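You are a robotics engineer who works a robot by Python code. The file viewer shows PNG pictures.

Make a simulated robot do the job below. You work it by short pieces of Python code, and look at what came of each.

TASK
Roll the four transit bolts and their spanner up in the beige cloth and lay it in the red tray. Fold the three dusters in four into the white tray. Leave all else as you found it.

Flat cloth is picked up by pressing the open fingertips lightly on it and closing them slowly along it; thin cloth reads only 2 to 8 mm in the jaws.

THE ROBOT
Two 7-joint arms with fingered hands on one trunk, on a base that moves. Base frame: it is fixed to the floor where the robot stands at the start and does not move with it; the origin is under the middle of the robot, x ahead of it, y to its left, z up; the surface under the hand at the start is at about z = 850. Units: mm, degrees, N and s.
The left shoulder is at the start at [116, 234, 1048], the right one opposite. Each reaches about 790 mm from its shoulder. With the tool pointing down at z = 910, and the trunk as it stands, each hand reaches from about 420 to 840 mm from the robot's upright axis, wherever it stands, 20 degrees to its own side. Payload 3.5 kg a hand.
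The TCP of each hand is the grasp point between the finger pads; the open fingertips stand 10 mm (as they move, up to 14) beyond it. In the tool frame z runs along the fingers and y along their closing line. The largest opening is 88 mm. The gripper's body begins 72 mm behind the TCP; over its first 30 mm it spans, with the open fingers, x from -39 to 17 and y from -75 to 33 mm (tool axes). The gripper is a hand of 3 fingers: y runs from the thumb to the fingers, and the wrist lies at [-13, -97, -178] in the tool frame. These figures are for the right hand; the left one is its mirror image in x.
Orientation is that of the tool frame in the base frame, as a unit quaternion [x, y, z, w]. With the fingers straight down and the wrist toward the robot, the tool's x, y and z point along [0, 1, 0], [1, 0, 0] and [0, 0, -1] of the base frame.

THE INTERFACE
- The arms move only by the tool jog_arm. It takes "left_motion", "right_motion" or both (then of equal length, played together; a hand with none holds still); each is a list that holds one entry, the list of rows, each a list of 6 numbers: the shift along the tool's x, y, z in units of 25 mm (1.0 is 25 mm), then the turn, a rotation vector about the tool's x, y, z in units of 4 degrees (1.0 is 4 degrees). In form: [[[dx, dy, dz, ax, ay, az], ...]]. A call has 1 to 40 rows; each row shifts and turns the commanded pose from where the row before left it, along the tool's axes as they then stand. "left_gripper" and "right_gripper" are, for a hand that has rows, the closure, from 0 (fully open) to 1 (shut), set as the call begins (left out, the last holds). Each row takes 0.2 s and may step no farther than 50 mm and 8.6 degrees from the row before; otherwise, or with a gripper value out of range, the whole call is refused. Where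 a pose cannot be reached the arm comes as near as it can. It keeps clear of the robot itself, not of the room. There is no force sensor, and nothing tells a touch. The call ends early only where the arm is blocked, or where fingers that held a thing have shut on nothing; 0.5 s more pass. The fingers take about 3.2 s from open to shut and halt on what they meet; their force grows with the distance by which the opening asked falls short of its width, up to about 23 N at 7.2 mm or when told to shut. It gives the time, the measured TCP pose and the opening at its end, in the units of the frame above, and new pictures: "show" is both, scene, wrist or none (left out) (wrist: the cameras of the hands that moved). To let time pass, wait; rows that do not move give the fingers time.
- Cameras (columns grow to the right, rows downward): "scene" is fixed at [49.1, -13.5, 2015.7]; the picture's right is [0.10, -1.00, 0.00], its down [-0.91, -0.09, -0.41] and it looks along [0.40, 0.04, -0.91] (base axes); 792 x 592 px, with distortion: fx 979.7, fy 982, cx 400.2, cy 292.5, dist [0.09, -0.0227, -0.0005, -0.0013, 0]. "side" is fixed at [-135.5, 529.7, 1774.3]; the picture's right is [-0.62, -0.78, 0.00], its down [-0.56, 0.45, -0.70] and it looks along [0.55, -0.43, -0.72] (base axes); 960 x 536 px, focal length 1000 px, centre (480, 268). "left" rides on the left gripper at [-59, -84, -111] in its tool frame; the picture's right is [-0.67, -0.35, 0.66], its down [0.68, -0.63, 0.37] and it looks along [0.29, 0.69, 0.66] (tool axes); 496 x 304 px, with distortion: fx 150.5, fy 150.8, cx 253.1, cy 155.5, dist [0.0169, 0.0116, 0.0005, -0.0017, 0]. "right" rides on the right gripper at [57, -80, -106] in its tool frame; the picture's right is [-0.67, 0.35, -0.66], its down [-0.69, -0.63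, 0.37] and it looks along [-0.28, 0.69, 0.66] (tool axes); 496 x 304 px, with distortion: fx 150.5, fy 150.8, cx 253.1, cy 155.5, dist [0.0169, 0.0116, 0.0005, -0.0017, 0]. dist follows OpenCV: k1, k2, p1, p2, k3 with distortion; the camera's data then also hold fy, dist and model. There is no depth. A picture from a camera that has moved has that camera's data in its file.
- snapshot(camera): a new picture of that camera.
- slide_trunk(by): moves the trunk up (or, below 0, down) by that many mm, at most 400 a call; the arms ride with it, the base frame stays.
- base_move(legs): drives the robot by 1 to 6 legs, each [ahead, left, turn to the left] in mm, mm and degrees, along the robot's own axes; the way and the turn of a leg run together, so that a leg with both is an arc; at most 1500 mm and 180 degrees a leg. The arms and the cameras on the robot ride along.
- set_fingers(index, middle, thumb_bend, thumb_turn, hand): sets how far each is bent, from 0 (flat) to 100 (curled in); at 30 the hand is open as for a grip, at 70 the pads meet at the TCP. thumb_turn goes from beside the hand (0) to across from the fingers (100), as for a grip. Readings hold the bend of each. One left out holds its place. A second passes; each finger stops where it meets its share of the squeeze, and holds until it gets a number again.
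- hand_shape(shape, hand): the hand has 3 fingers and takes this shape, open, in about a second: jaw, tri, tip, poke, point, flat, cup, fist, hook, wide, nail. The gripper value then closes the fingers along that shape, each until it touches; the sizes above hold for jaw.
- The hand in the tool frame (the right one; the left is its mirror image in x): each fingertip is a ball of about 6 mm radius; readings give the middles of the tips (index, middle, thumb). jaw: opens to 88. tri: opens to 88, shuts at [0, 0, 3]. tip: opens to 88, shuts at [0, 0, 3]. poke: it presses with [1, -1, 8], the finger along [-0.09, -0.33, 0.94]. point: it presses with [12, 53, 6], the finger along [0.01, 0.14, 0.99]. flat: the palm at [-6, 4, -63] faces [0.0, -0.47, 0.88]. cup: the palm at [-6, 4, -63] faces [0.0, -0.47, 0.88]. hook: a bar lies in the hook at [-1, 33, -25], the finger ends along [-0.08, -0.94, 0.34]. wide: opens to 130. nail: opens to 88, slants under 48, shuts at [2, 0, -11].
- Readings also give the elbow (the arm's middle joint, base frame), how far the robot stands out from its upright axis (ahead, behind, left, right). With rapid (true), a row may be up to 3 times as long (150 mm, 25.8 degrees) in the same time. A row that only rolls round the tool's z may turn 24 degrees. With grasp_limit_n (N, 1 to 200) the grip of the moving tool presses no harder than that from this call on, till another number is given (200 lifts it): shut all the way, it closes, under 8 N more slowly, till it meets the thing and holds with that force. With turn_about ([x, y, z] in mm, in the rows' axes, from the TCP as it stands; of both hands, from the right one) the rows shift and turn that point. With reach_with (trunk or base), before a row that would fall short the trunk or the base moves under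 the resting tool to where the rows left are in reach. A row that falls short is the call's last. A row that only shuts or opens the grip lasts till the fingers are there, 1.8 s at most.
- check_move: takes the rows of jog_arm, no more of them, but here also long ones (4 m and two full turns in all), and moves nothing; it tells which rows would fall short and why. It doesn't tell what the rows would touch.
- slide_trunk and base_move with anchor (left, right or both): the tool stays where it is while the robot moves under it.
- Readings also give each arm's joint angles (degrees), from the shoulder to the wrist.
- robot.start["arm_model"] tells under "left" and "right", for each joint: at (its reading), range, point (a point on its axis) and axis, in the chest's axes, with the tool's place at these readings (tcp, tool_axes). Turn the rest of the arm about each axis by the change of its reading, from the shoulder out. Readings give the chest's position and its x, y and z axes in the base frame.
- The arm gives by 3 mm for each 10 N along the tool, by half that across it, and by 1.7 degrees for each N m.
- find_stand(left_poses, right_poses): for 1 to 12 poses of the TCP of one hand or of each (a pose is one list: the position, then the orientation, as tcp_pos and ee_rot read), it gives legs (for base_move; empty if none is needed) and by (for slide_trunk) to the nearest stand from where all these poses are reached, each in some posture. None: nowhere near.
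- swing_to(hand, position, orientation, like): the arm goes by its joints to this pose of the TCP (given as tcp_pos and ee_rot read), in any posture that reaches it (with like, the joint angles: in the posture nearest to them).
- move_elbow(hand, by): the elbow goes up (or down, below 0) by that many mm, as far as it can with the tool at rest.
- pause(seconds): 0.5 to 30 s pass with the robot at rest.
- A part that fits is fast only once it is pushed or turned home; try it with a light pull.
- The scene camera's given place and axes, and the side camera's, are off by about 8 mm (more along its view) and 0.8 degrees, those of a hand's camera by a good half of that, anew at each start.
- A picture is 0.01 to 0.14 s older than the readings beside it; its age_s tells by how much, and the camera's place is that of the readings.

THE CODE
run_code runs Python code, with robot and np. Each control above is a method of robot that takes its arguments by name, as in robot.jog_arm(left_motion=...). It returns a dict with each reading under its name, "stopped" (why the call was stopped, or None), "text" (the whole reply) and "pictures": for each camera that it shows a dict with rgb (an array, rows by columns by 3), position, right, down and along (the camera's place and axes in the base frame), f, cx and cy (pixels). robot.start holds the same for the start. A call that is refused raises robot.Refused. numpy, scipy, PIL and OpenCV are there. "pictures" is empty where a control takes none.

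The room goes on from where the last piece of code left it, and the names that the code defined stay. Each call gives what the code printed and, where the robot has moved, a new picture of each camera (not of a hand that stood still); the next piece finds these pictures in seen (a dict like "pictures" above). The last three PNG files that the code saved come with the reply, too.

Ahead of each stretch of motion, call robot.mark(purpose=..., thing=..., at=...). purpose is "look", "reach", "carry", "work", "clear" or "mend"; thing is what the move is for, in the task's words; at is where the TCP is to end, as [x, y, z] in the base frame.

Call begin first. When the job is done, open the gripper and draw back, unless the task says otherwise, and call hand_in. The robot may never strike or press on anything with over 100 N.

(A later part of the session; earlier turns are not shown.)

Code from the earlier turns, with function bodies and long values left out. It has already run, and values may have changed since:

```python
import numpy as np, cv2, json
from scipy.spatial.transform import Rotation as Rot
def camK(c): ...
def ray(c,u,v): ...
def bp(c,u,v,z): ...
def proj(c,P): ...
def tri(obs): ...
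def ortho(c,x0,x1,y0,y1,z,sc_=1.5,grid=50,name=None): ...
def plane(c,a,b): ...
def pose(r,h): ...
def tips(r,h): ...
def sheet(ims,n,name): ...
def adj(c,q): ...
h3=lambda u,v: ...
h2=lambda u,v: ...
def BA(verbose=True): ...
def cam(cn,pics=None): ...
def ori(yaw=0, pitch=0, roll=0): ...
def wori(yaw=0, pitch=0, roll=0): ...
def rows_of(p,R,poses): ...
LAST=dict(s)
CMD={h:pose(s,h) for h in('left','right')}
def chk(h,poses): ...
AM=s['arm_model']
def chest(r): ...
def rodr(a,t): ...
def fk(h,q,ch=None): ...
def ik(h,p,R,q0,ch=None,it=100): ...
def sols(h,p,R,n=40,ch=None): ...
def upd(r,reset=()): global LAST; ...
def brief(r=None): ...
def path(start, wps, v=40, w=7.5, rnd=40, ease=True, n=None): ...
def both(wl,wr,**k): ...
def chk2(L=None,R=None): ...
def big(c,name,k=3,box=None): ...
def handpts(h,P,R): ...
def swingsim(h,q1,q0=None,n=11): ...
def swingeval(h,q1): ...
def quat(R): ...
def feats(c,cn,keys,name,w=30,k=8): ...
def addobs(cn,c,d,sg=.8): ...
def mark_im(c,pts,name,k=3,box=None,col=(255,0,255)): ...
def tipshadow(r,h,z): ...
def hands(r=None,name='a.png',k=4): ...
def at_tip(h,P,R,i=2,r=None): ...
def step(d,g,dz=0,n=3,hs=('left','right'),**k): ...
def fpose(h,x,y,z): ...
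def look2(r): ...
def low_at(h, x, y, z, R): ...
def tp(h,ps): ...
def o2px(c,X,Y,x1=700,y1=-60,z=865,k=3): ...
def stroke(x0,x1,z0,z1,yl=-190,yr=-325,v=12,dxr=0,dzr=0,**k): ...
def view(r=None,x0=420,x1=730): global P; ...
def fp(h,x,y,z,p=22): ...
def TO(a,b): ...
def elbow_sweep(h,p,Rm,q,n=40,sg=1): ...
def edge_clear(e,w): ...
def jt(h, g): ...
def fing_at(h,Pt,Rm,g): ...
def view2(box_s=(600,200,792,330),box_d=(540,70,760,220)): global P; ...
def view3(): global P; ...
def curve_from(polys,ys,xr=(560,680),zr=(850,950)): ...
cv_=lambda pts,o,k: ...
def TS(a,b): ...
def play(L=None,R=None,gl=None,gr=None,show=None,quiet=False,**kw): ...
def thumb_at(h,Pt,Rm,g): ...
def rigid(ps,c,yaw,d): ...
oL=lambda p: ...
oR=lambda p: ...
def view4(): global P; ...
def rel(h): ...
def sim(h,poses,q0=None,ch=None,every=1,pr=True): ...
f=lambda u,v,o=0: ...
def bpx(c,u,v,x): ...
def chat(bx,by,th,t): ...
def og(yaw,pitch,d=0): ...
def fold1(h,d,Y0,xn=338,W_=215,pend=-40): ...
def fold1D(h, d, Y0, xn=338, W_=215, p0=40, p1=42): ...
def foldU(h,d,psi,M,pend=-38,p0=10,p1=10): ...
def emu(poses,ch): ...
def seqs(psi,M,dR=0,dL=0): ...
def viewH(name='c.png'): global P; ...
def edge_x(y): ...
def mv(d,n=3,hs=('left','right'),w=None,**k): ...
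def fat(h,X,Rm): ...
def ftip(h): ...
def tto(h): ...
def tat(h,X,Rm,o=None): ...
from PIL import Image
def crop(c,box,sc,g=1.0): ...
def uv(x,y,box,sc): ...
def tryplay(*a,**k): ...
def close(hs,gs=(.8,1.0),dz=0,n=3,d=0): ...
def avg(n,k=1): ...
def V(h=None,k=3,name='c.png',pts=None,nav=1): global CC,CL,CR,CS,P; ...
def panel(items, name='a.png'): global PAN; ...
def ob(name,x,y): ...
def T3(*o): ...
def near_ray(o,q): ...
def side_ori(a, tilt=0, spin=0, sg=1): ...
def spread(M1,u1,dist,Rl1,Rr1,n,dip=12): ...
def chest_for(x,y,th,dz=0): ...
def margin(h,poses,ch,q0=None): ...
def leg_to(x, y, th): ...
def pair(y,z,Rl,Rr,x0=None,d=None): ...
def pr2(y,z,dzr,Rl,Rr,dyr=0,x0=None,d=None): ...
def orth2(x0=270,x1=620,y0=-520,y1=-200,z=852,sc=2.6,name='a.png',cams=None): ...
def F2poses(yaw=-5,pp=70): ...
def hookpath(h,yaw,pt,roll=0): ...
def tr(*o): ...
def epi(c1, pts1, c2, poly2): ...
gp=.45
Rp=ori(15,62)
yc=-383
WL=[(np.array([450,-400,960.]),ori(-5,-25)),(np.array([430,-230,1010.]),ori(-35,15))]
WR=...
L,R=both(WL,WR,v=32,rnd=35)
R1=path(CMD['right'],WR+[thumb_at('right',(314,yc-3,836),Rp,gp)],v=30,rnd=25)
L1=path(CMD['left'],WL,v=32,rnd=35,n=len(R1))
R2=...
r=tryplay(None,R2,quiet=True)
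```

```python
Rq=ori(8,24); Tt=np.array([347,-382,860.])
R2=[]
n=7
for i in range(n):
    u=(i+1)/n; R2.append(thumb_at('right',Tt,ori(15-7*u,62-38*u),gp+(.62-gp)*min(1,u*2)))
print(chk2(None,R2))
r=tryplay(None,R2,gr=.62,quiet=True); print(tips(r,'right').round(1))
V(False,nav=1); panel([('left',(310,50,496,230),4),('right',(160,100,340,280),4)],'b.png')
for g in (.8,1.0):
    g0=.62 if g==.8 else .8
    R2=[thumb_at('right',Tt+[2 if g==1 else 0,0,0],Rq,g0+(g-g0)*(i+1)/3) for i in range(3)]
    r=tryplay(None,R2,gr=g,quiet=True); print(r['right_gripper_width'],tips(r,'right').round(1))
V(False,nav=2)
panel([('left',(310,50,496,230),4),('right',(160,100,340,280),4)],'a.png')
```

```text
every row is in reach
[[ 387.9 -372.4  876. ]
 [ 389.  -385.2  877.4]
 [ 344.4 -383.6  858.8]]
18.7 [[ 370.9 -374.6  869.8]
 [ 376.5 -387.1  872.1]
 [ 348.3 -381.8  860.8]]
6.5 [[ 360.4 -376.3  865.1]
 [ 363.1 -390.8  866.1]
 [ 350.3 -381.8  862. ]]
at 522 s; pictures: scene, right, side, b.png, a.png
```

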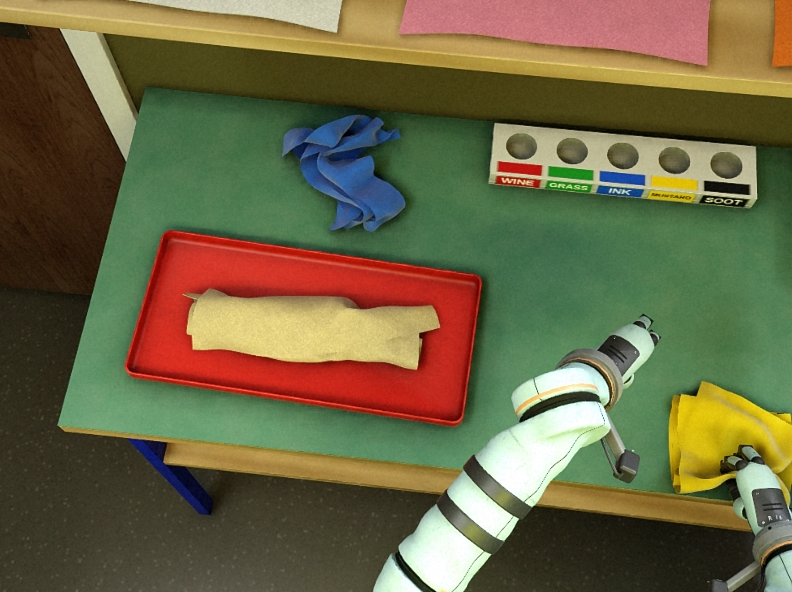

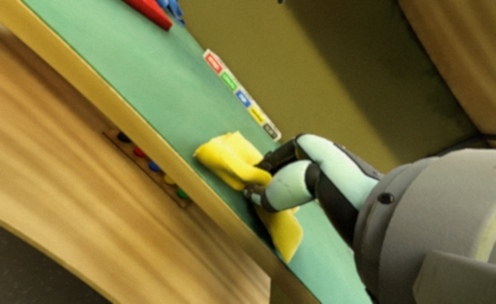

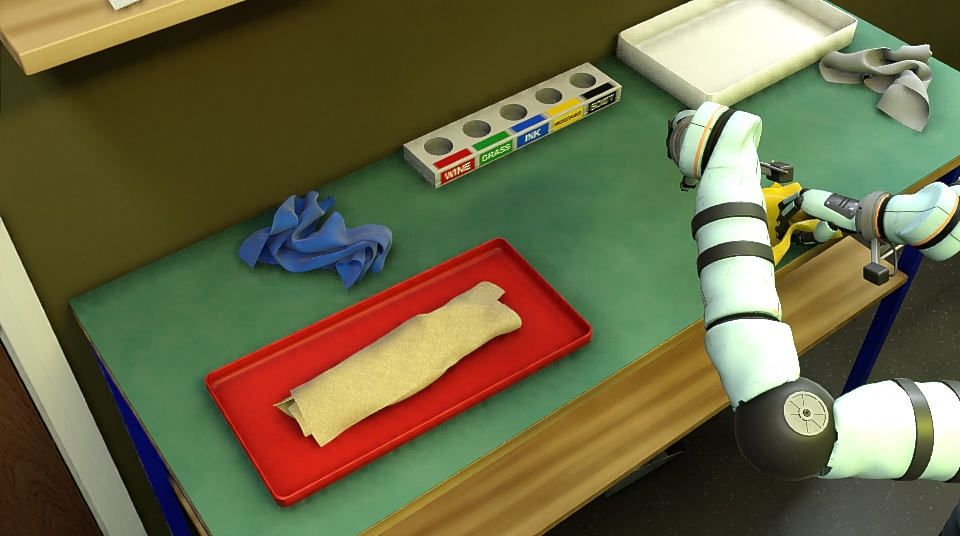

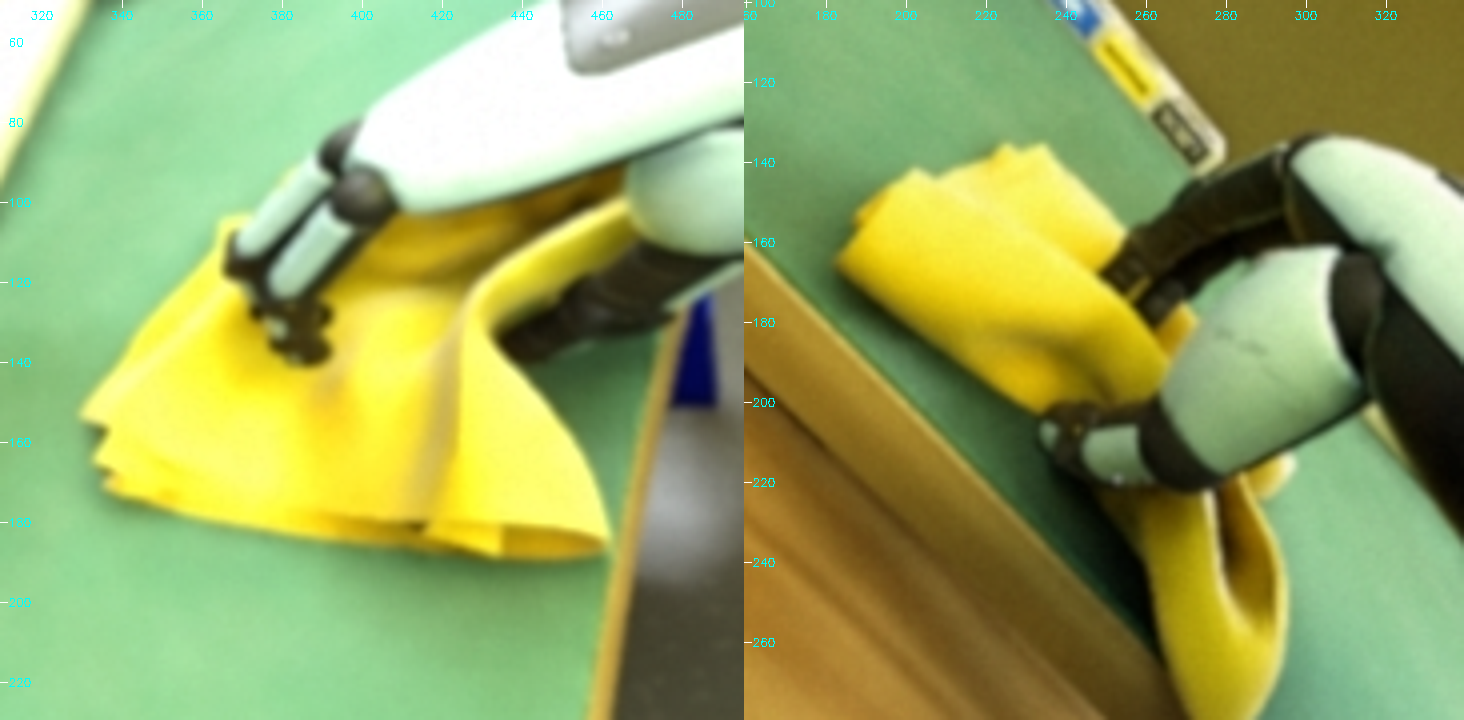

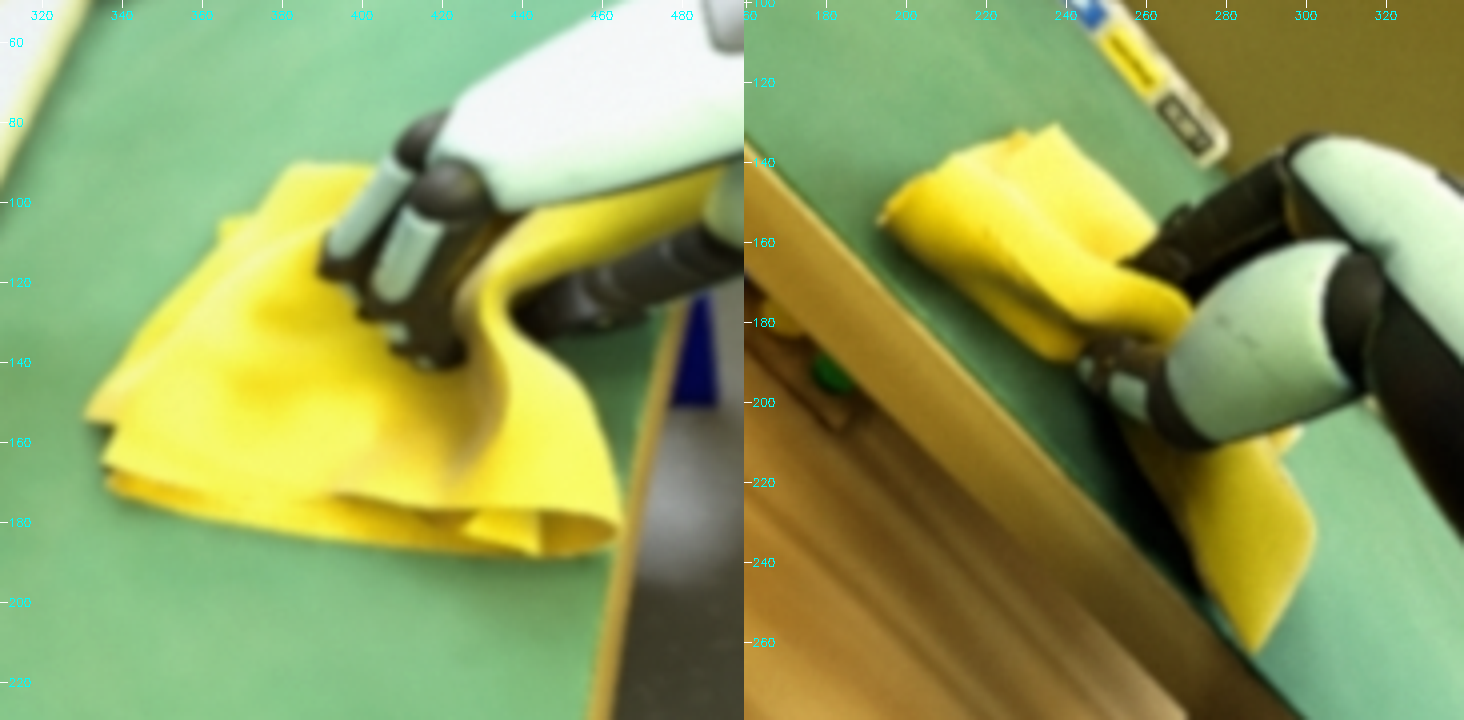

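```python
robot.mark(purpose='carry',thing='yellow duster',at=[650,-565,875])
R2=path(CMD['right'],[(np.array([356,-384,905.]),ori(8,26)),(np.array([400,-410,1040.]),ori(5,20))],v=20,rnd=25)
print(chk2(None,R2))
r=tryplay(None,R2); 
V(None,nav=2)
panel([('side',(680,60,900,290),4),('left',(280,0,496,200),4)],'a.png')
```

```text
every row is in reach
t 525.4 stopped None base [-185.8, -491.0, 3.5] chest [-129.0, -486.9, 1043.6]
  left [ 430.1 -232.1 1009.6] err [ 0.1 -2.1 -0.4] 0.2 w 32.8 q [80, 75, -39, 97, 110, -68, 22] el [88.0, -2.0, 1060.0]
  right [ 400.1 -410.5 1039.6] err [ 0.1 -0.5 -0.4] 0.4 w 2.1 q [92, 13, -32, 97, 68, -144, 109] el [232.0, -654.0, 987.0]
at 526 s; pictures: scene, right, side, c.png, a.png
```

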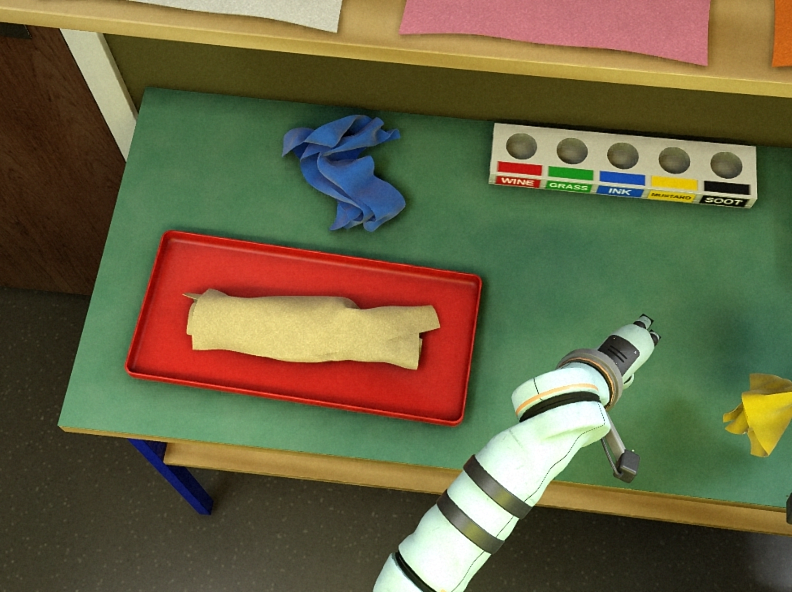

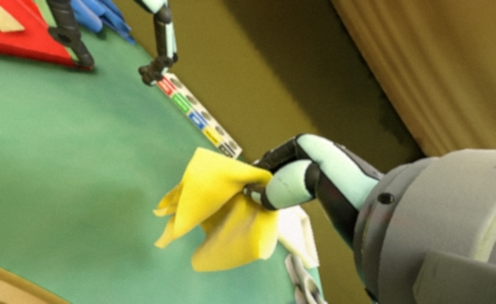

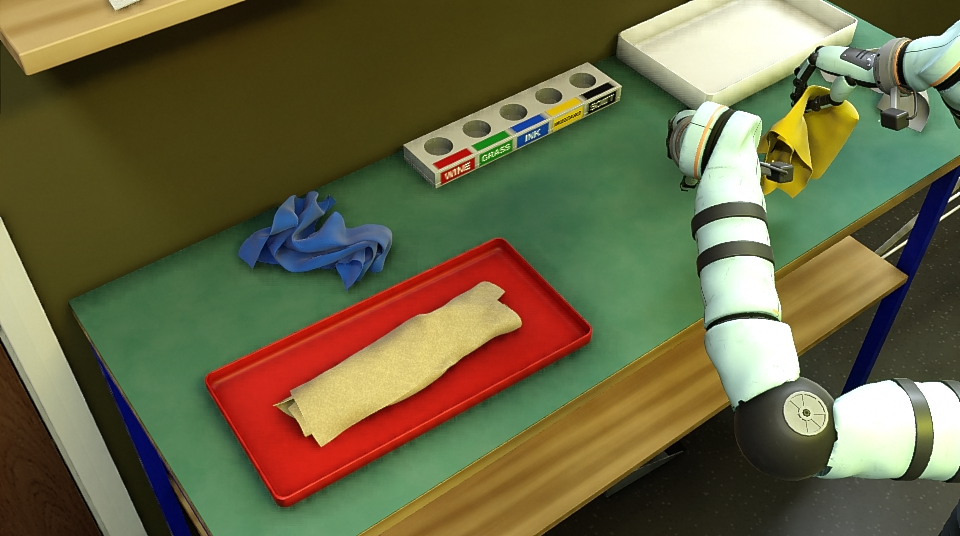

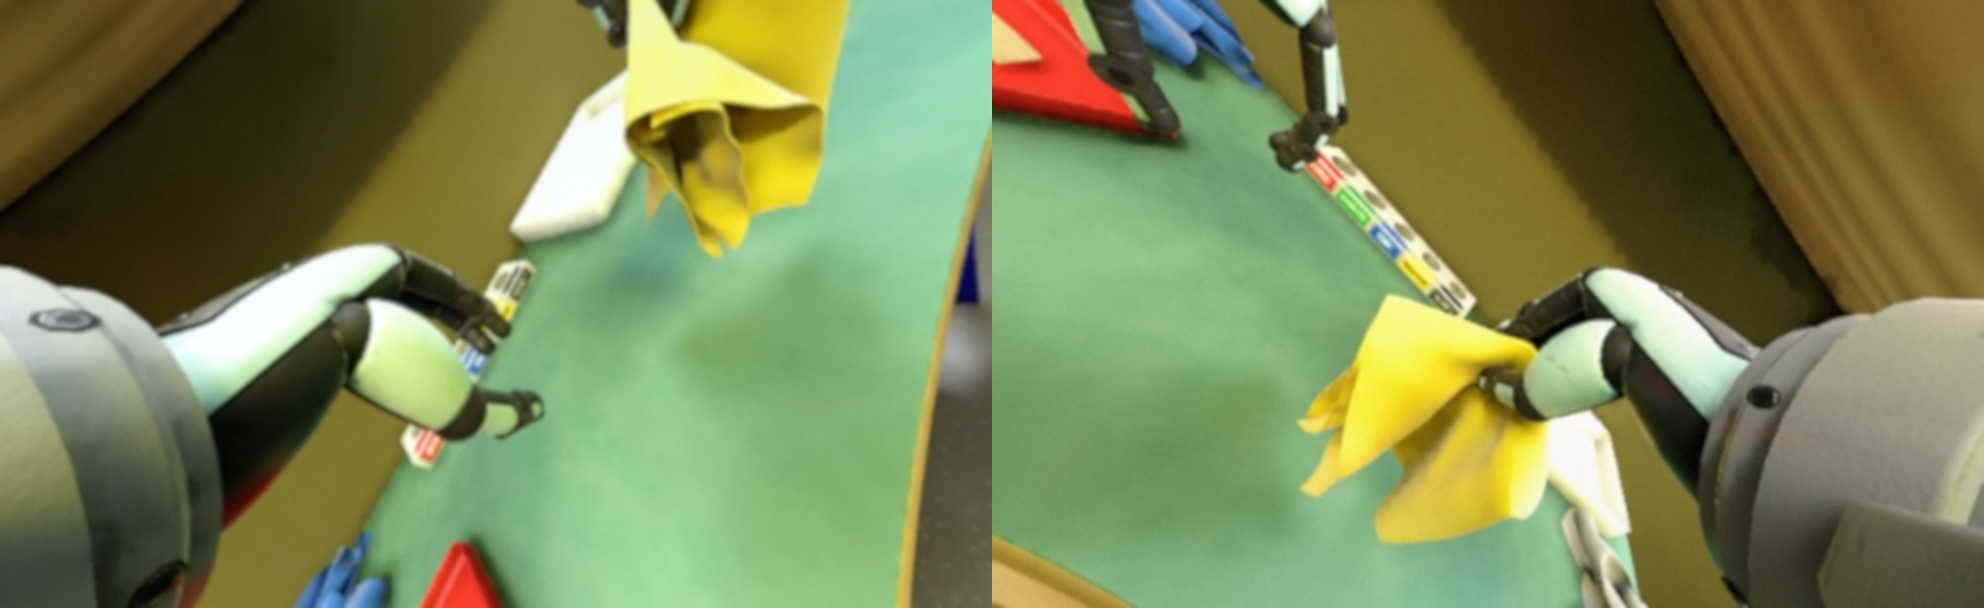

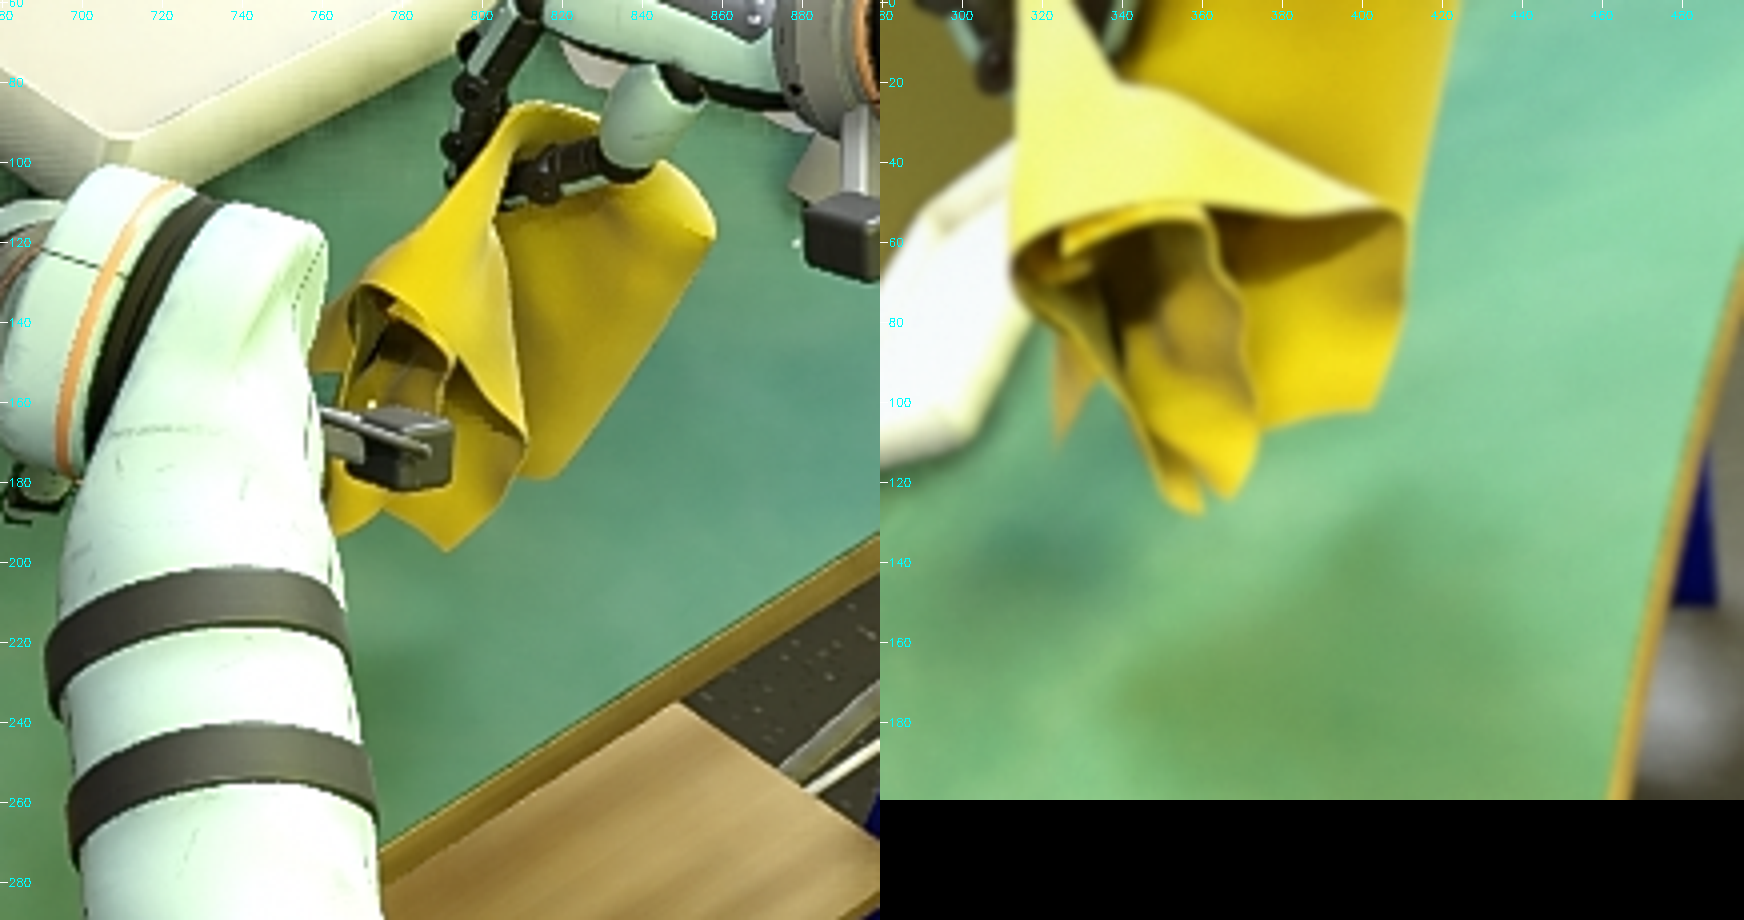

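```python
Image.fromarray(ortho(CS,560,880,-860,-400,893,sc_=3,grid=20)).save('a.png')
def laypath(xc,yend,yaw=90):
    return [(np.array([xc-40,-380,1030.]),ori(yaw-25,20)),(np.array([xc,-455,1010.]),ori(yaw,25)),(np.array([xc,-540,945.]),ori(yaw,35)),(np.array([xc,-620,895.]),ori(yaw,30)),(np.array([xc,yend,868.]),ori(yaw,10))]
for b in [(-15,-500,0),(-15,-600,0),(-15,-600,20),(-15,-650,30),(-15,-550,30),(-15,-700,40),(-40,-600,30),(-15,-450,15)]:
    ch=chest_for(*b)
    cp0,cR0=chest(LAST); p0,R0_=CMD['right']
    st=(ch[0]+ch[1]@cR0.T@(p0-cp0), ch[1]@cR0.T@R0_)
    ps=path(st,laypath(705,-730),v=40)
    o=sim('right',ps,ch=ch,pr=False)
    print(b,margin('right',ps,ch),o[-1][0].round(),o[-1][2][3].round(), st[0].round())
print(AM['right']['range'])
print(LAST['text'])
```

```text
(-15, -500, 0) (0, np.float64(0.166)) [  97.   35.  -64.    8.  164. -111.  -60.] [ 398. -785. 1035.] [ 575. -455. 1040.]
(-15, -600, 0) (0, np.float64(0.266)) [ 101.   27.  -70.    9.  164. -100.  -60.] [ 402. -839. 1039.] [ 575. -555. 1040.]
(-15, -600, 20) (31, np.float64(0.001)) [  65.   52.   -3.   52.  128. -118.  -30.] [ 441. -887.  953.] [ 524. -356. 1040.]
(-15, -650, 30) (31, np.float64(0.001)) [  50.   60.    5.   66.  130. -112.  -24.] [ 454. -926.  936.] [ 473. -316. 1040.]
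(-15, -550, 30) (27, np.float64(0.001)) [  45.   64.   17.   57.  137. -128.  -27.] [ 443. -852.  943.] [ 473. -216. 1040.]
(-15, -700, 40) (27, np.float64(0.0)) [  34.   64.   18.   75.  130. -109.  -21.] [ 466. -951.  926.] [ 408. -286. 1040.]
(-40, -600, 30) (29, np.float64(0.001)) [  55.   61.    8.   51.  131. -121.  -30.] [ 440. -868.  955.] [ 448. -266. 1040.]
(-15, -450, 15) (6, np.float64(0.038)) [  86.   56.  -19.    8.  136. -128.  -56.] [ 442. -748. 1043.] [ 543. -254. 1040.]
[[-66.0, 170.0], [-23.0, 147.0], [-147.0, 147.0], [2.0, 144.0], [-164.0, 164.0], [-164.0, 164.0], [-172.0, 172.0]]
time_s: 525.4
left_tcp_pos: [430.1, -232.1, 1009.6]
left_ee_rot: [0.879, 0.458, 0.061, 0.117]
left_gripper_width: 32.8
left_shape: jaw
left_bend: [55.0, 55.0, 55.0, 100.0]
left_fingertips: [[-4.3, 22.6, 4.4], [9.0, 22.1, 3.5], [0.1, -22.8, 2.3]]
left_joint angles: [80.5, 75.4, -39.0, 97.0, 109.5, -67.9, 21.7]
left_elbow: [88.0, -2.0, 1060.0]
right_tcp_pos: [400.1, -410.5, 1039.6]
right_ee_rot: [0.665, 0.726, 0.129, 0.121]
right_gripper_width: 2.1
right_shape: jaw
right_bend: [69.0, 70.0, 69.0, 100.0]
right_fingertips: [[5.7, 6.4, 2.7], [-9.9, 6.2, 3.0], [-0.8, -3.3, 0.7]]
right_joint angles: [92.1, 12.6, -31.8, 97.2, 68.2, -143.9, 108.6]
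right_elbow: [232.0, -654.0, 987.0]
right joints allow a turn about the tool's z of: [30.0, -150.0]
trunk travel left (down, up): [-130.0, 325.0]
robot x, y, heading: [-185.8, -491.0, 3.5]
stands out: [680.0, 260.0, 550.0, 300.0]
chest position: [-129.0, -486.9, 1043.6]
chest axes: [[0.9589, 0.0539, -0.2785], [-0.0566, 0.9984, -0.0014], [0.278, 0.0171, 0.9604]]
at 526 s; pictures: a.png
```

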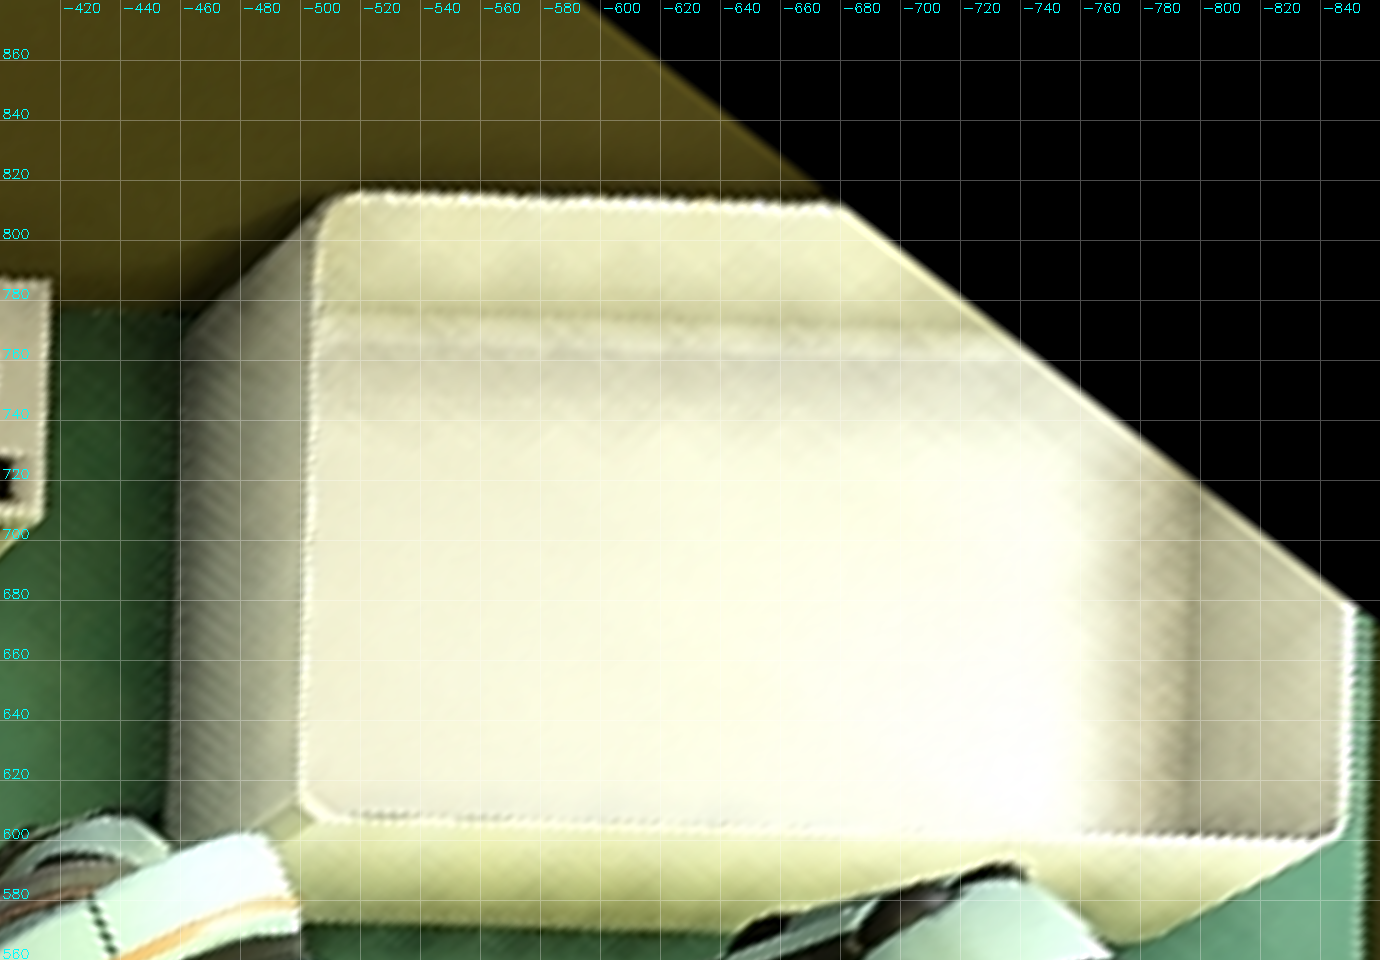

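```python
panel([('left',(240,0,360,130),6),('right',(260,190,340,304),6)],'a.png')
for X in [(610,-500,893),(600,-848,893),(815,-507,893),(810,-852,893),(605,-505,850),(600,-845,850)]:
    print(X,proj(CL,np.array(X,float)).round(1),proj(CR,np.array(X,float)).round(1))
```

```text
(610, -500, 893) [[292.8 102.2]] [[246.5 189.7]]
(600, -848, 893) [[338.   16.6]] [[319.4 266.9]]
(815, -507, 893) [[254.6 114.9]] [[257.7 160. ]]
(810, -852, 893) [[290.   53.2]] [[308.1 216.1]]
(605, -505, 850) [[303.6 110.5]] [[236.6 199.2]]
(600, -845, 850) [[343.4  29.7]] [[307.  270.1]]
at 526 s; pictures: a.png
```

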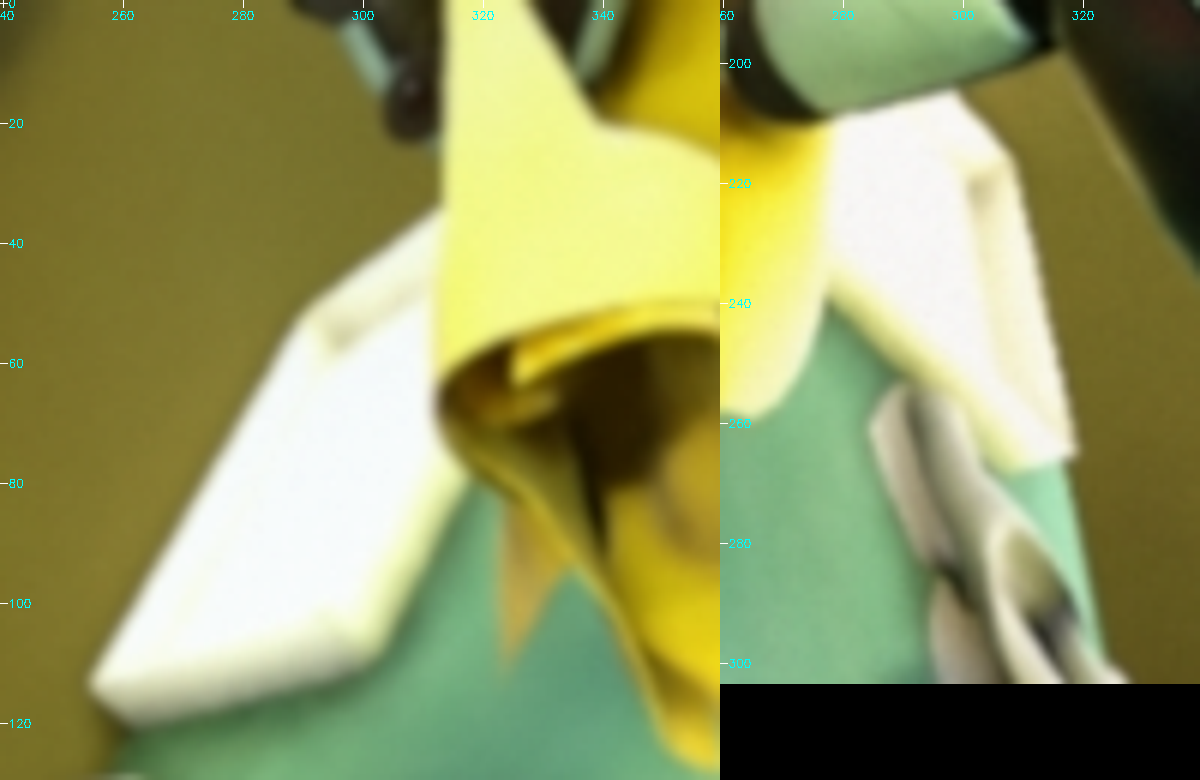

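```python
def laypath(xc,yend,yaw=89):
    return [(np.array([xc-50,-400,1035.]),ori(yaw-20,20)),(np.array([xc,-470,1005.]),ori(yaw,25)),(np.array([xc,-560,935.]),ori(yaw,35)),(np.array([xc,-650,890.]),ori(yaw,35)),(np.array([xc-2,yend,868.]),ori(yaw,12))]
for b in [(-90,-620,30),(-90,-680,30),(-70,-650,25),(-70,-700,25),(-110,-680,35),(-120,-700,40),(-60,-680,20)]:
    ch=chest_for(*b)
    cp0,cR0=chest(LAST); p0,R0_=CMD['right']
    st=(ch[0]+ch[1]@cR0.T@(p0-cp0), ch[1]@cR0.T@R0_)
    ps=path(st,laypath(708,-790),v=40)
    o=sim('right',ps,ch=ch,pr=False)
    print(b,margin('right',ps,ch),o[-1][0].round(),o[-1][2][3].round(), st[0].round(), min(a[2][3][2] for a in o).round())
```

```text
(-90, -620, 30) (0, np.float64(0.079)) [  85.   61.   76.    4.   41. -121.  -60.] [ 415. -858. 1047.] [ 398. -286. 1040.] 985.0
(-90, -680, 30) (0, np.float64(0.108)) [  85.   61.  -51.    9.  163. -111.  -58.] [ 426. -869. 1035.] [ 398. -346. 1040.] 992.0
(-70, -650, 25) (1, np.float64(0.163)) [  86.   58.  -46.   11.  158. -112.  -56.] [ 430. -869. 1034.] [ 445. -360. 1040.] 993.0
(-70, -700, 25) (1, np.float64(0.153)) [  85.   59.  -57.   23.  162. -101.  -54.] [ 429. -923. 1029.] [ 445. -410. 1040.] 995.0
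(-110, -680, 35) (0, np.float64(0.11)) [  85.   64.  -50.    2.  163. -115.  -60.] [ 419. -837. 1041.] [ 347. -305. 1040.] 989.0
(-120, -700, 40) (1, np.float64(0.118)) [  81.   67.   80.    4.   38. -117.  -59.] [ 412. -879. 1046.] [ 303. -286. 1040.] 984.0
(-60, -680, 20) (0, np.float64(0.182)) [  91.   50.  -58.   11.  163. -107.  -57.] [ 429. -892. 1034.] [ 479. -436. 1040.] 995.0
at 526 s; pictures: none, as the robot has not moved
```

```python
print('leg foot',bp(CS,845,416,0).round(), 'left leg foot',bp(CC,207,513,0).round())
for z in (150,200,250,300,350,400): print(z,bp(CS,906,280,z).round(),bp(CS,850,236,z).round(),bp(CC,165,462,z).round())
print({k:v for k,v in robot.start.items() if 'stand' in k or 'chest' in k or 'trunk' in k})
def pq(p,Rm): return [float(x) for x in p]+[float(x) for x in Rot.from_matrix(Rm).as_quat()]
for yaw in (89,75):
    s=robot.find_stand(right_poses=[pq(*a) for a in laypath(708,-790,yaw)])
    print(yaw,s.get('text'))
```

```text
leg foot [ 377. -897.    0.] left leg foot [411. 401.   0.]
150 [  483. -1193.   150.] [  650. -1212.   150.] [473. 466. 150.]
200 [  463. -1140.   200.] [  626. -1158.   200.] [462. 453. 200.]
250 [  444. -1087.   250.] [  602. -1105.   250.] [451. 440. 250.]
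300 [  425. -1034.   300.] [  577. -1051.   300.] [440. 427. 300.]
350 [ 406. -981.  350.] [ 553. -998.  350.] [428. 414. 350.]
400 [ 387. -928.  400.] [ 529. -944.  400.] [417. 401. 400.]
{'trunk travel left (down, up)': [-130.0, 325.0], 'stands out': [640.0, 240.0, 570.0, 430.0], 'chest position': [57.1, 0.8, 1043.6], 'chest axes': [[0.9606, -0.0002, -0.278], [0.0, 1.0, -0.0007], [0.278, 0.0007, 0.9606]]}
89 legs: [[300.0, -75.0, 0.0], [0.0, 0.0, 15.0]]
by: 0.0
75 legs: [[300.0, -75.0, 0.0]]
by: 0.0
at 526 s; pictures: scene, side
```

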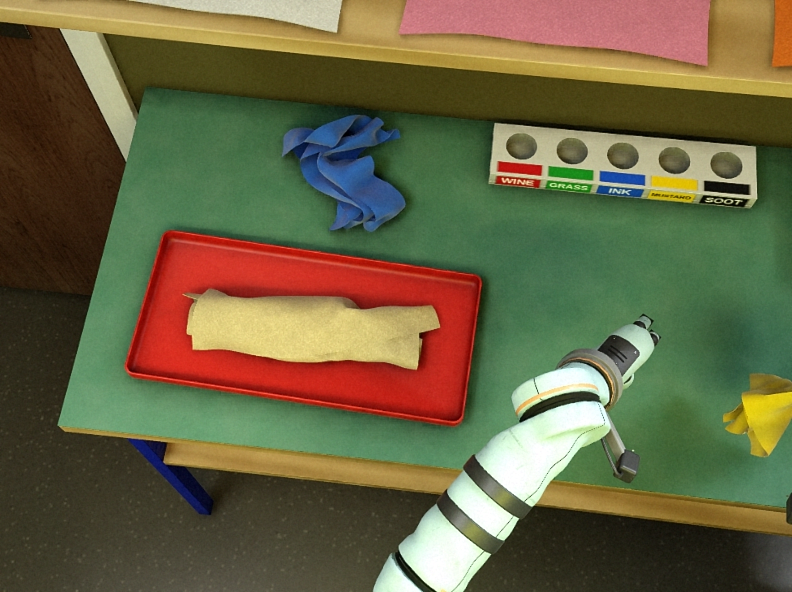

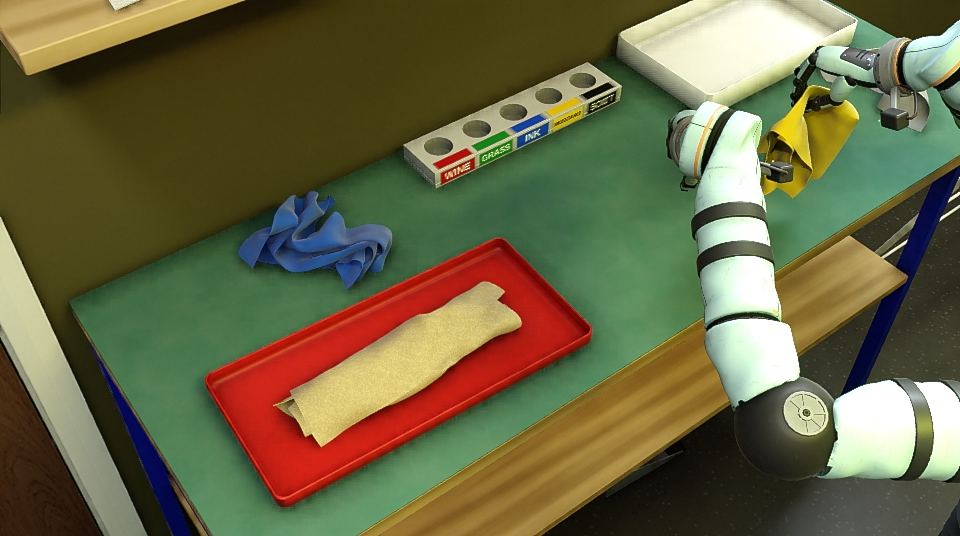

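```python
print(bp(CS,660,468,0).round(),bp(CS,610,495,0).round())
for b in [(0,-620,20),(0,-560,20),(20,-600,15),(20,-600,20),(0,-600,25),(-20,-620,28),(30,-560,15)]:
    ch=chest_for(*b)
    cp0,cR0=chest(LAST); p0,R0_=CMD['right']
    st=(ch[0]+ch[1]@cR0.T@(p0-cp0), ch[1]@cR0.T@R0_)
    ps=path(st,laypath(708,-790),v=40)
    o=sim('right',ps,ch=ch,pr=False)
    print(b,margin('right',ps,ch),o[-1][0].round(),o[-1][2][3].round(), st[0].round(), min(a[2][3][2] for a in o).round())
```

```text
[ 533. -486.    0.] [ 550. -359.    0.]
(0, -620, 20) (30, np.float64(0.001)) [  59.   56.    1.   56.  133. -119.  -29.] [ 440. -937.  945.] [ 539. -376. 1040.] 904.0
(0, -560, 20) (26, np.float64(0.001)) [  59.   59.    6.   47.  137. -129.  -32.] [ 438. -889.  958.] [ 539. -316. 1040.] 907.0
(20, -600, 15) (30, np.float64(0.001)) [  62.   53.   -2.   57.  134. -120.  -28.] [ 441. -936.  942.] [ 578. -404. 1040.] 901.0
(20, -600, 20) (28, np.float64(0.001)) [  53.   58.    5.   63.  136. -121.  -27.] [ 443. -939.  935.] [ 559. -356. 1040.] 888.0
(0, -600, 25) (26, np.float64(0.001)) [  49.   62.   10.   58.  138. -123.  -28.] [ 441. -924.  941.] [ 515. -310. 1040.] 893.0
(-20, -620, 28) (28, np.float64(0.001)) [  50.   63.   11.   54.  136. -122.  -30.] [ 439. -921.  948.] [ 479. -303. 1040.] 901.0
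(30, -560, 15) (26, np.float64(0.001)) [  59.   56.    2.   57.  138. -125.  -28.] [ 440. -914.  943.] [ 588. -364. 1040.] 894.0
at 526 s; pictures: none, as the robot has not moved
```

```python
lg=leg_to(-5,-600,20); print(lg)
r=upd(robot.base_move(legs=[lg]),reset=('left','right')); brief()
ps=path(CMD['right'],laypath(708,-790),v=30)
print(chk2(None,ps))
```

```text
[155.35072937998441, -144.03157106775987, 16.5]
t 528.4 stopped None base [-7.6, -597.2, 19.5] chest [48.1, -579.3, 1043.6]
  left [ 513.4 -178.3 1009.7] err [0. 0. 0.] 0.0 w 32.8 q [80, 76, -39, 97, 110, -68, 22] el [120.0, -54.0, 1060.0]
  right [ 534.3 -358.5 1039.6] err [0. 0. 0.] 0.0 w 1.8 q [92, 12, -31, 97, 69, -144, 109] el [441.0, -639.0, 987.0]
every row is in reach
at 529 s; pictures: scene, right, left, side
```

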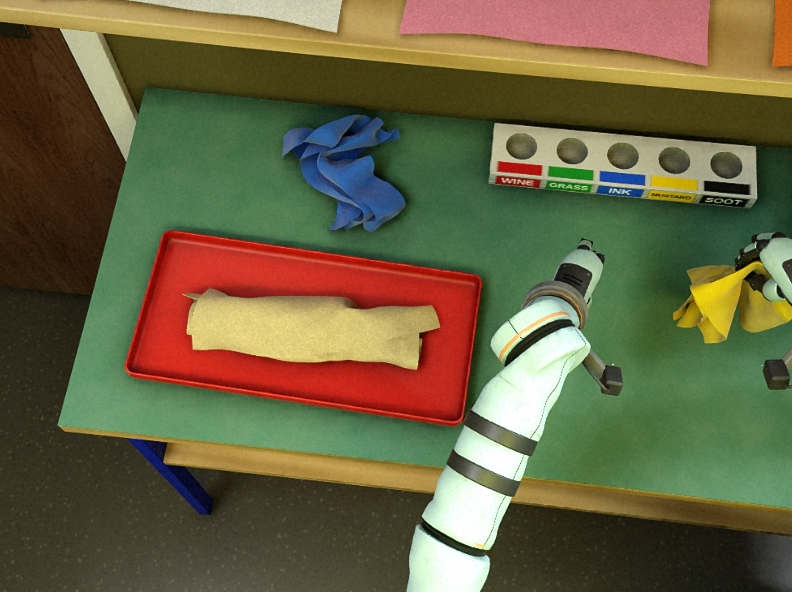

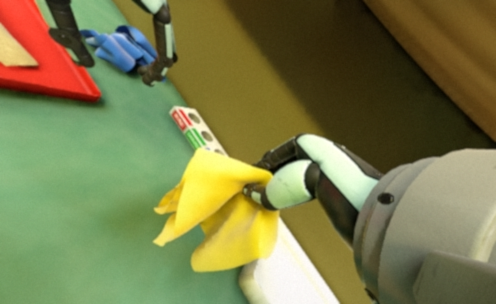

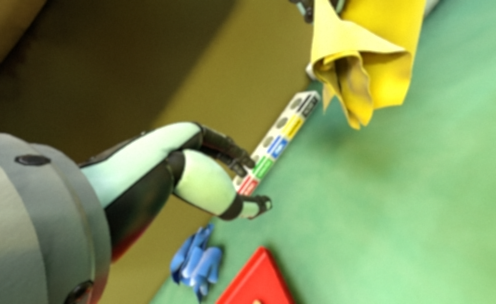

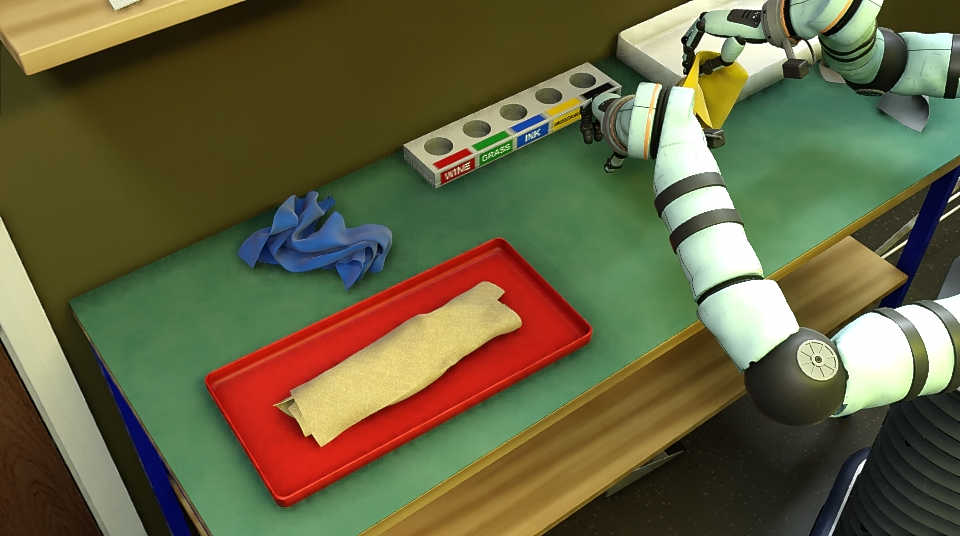

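```python
ps=path(CMD['right'],[(np.array([640,-400,1040.]),ori(65,22)),(np.array([692,-455,1018.]),ori(89,25))],v=26,w=6.5)
r=tryplay(None,ps)
V(None,nav=1)
```

```text
t 532.1 stopped None base [-7.7, -597.2, 19.5] chest [48.6, -580.1, 1043.6]
  left [ 513.6 -178.7 1009.7] err [ 0.2 -0.4  0. ] 0.1 w 32.8 q [80, 76, -39, 97, 110, -68, 22] el [120.0, -53.0, 1060.0]
  right [ 692.7 -455.9 1018.3] err [ 0.7 -0.9  0.3] 0.3 w 0.8 q [88, 31, -7, 54, 112, -98, -14] el [478.0, -742.0, 1003.0]
at 533 s; pictures: scene, right, side, c.png
```

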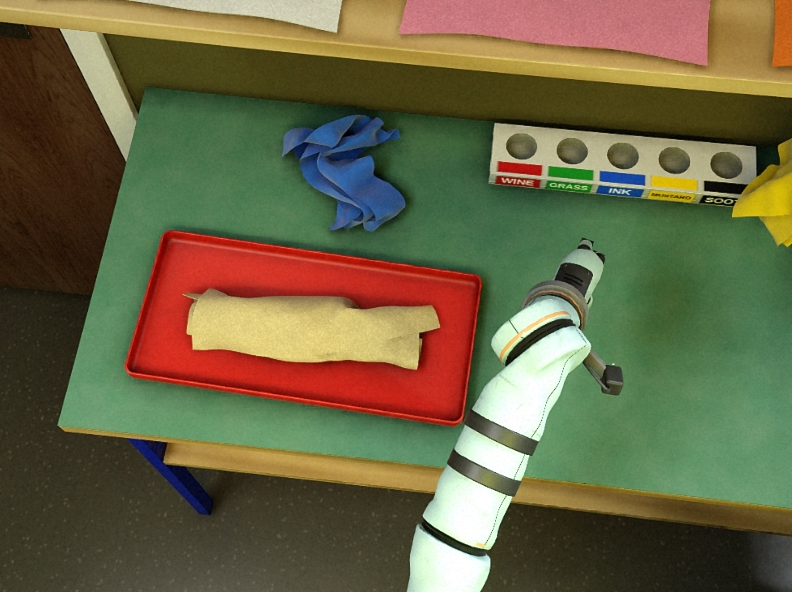

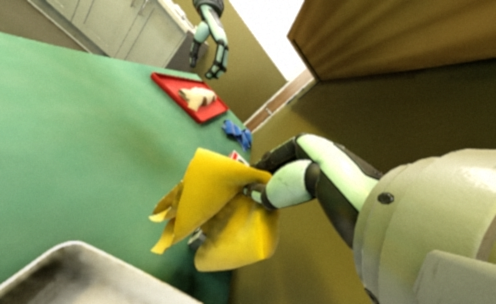

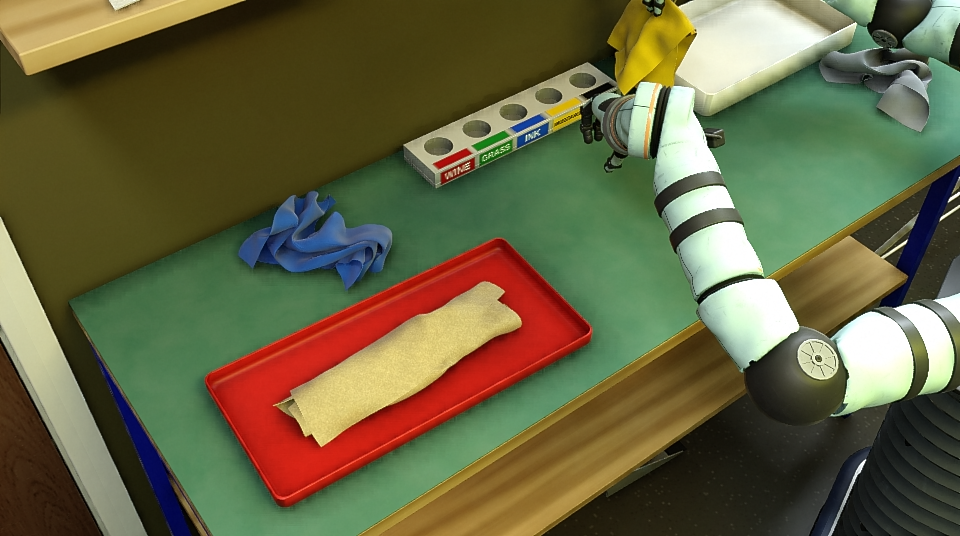

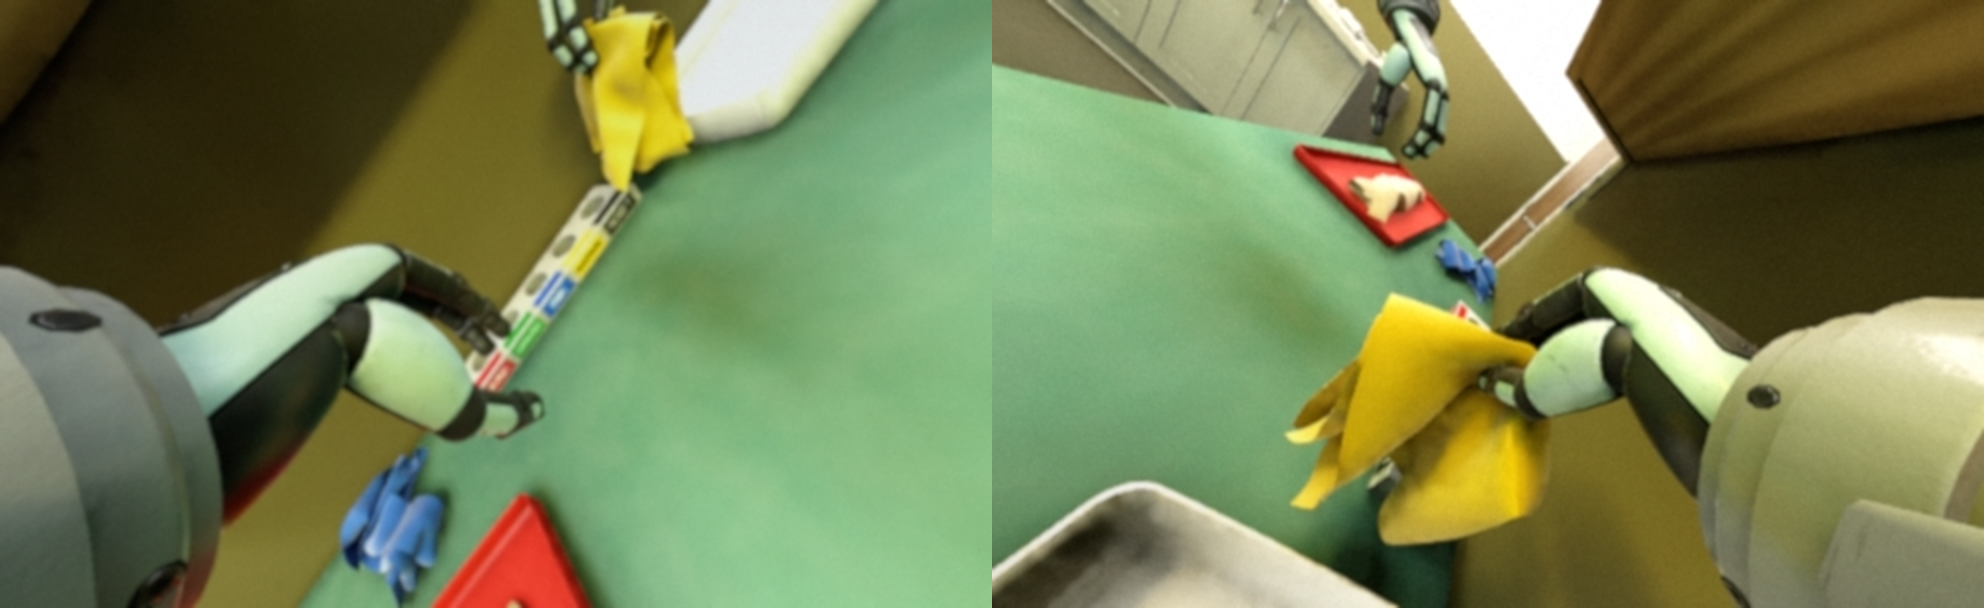

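```python
ps=path(CMD['right'],[(np.array([700,-475,985.]),ori(89,28)),(np.array([708,-520,950.]),ori(89,35)),(np.array([708,-575,925.]),ori(89,35))],v=18,w=6.5,rnd=25)
r=tryplay(None,ps)
V(None,nav=1)
panel([('side',(600,0,880,130),5)],'a.png')
```

```text
t 536.7 stopped None base [-7.7, -597.2, 19.5] chest [48.5, -580.4, 1043.6]
  left [ 513.8 -179.1 1009.7] err [ 0.4 -0.8  0. ] 0.1 w 32.8 q [80, 76, -39, 97, 110, -68, 22] el [120.0, -54.0, 1060.0]
  right [ 708.7 -575.3  925.5] err [ 0.7 -0.3  0.5] 0.2 w 0.0 q [67, 37, 5, 61, 124, -100, -29] el [453.0, -822.0, 917.0]
at 537 s; pictures: scene, right, side, c.png, a.png
```

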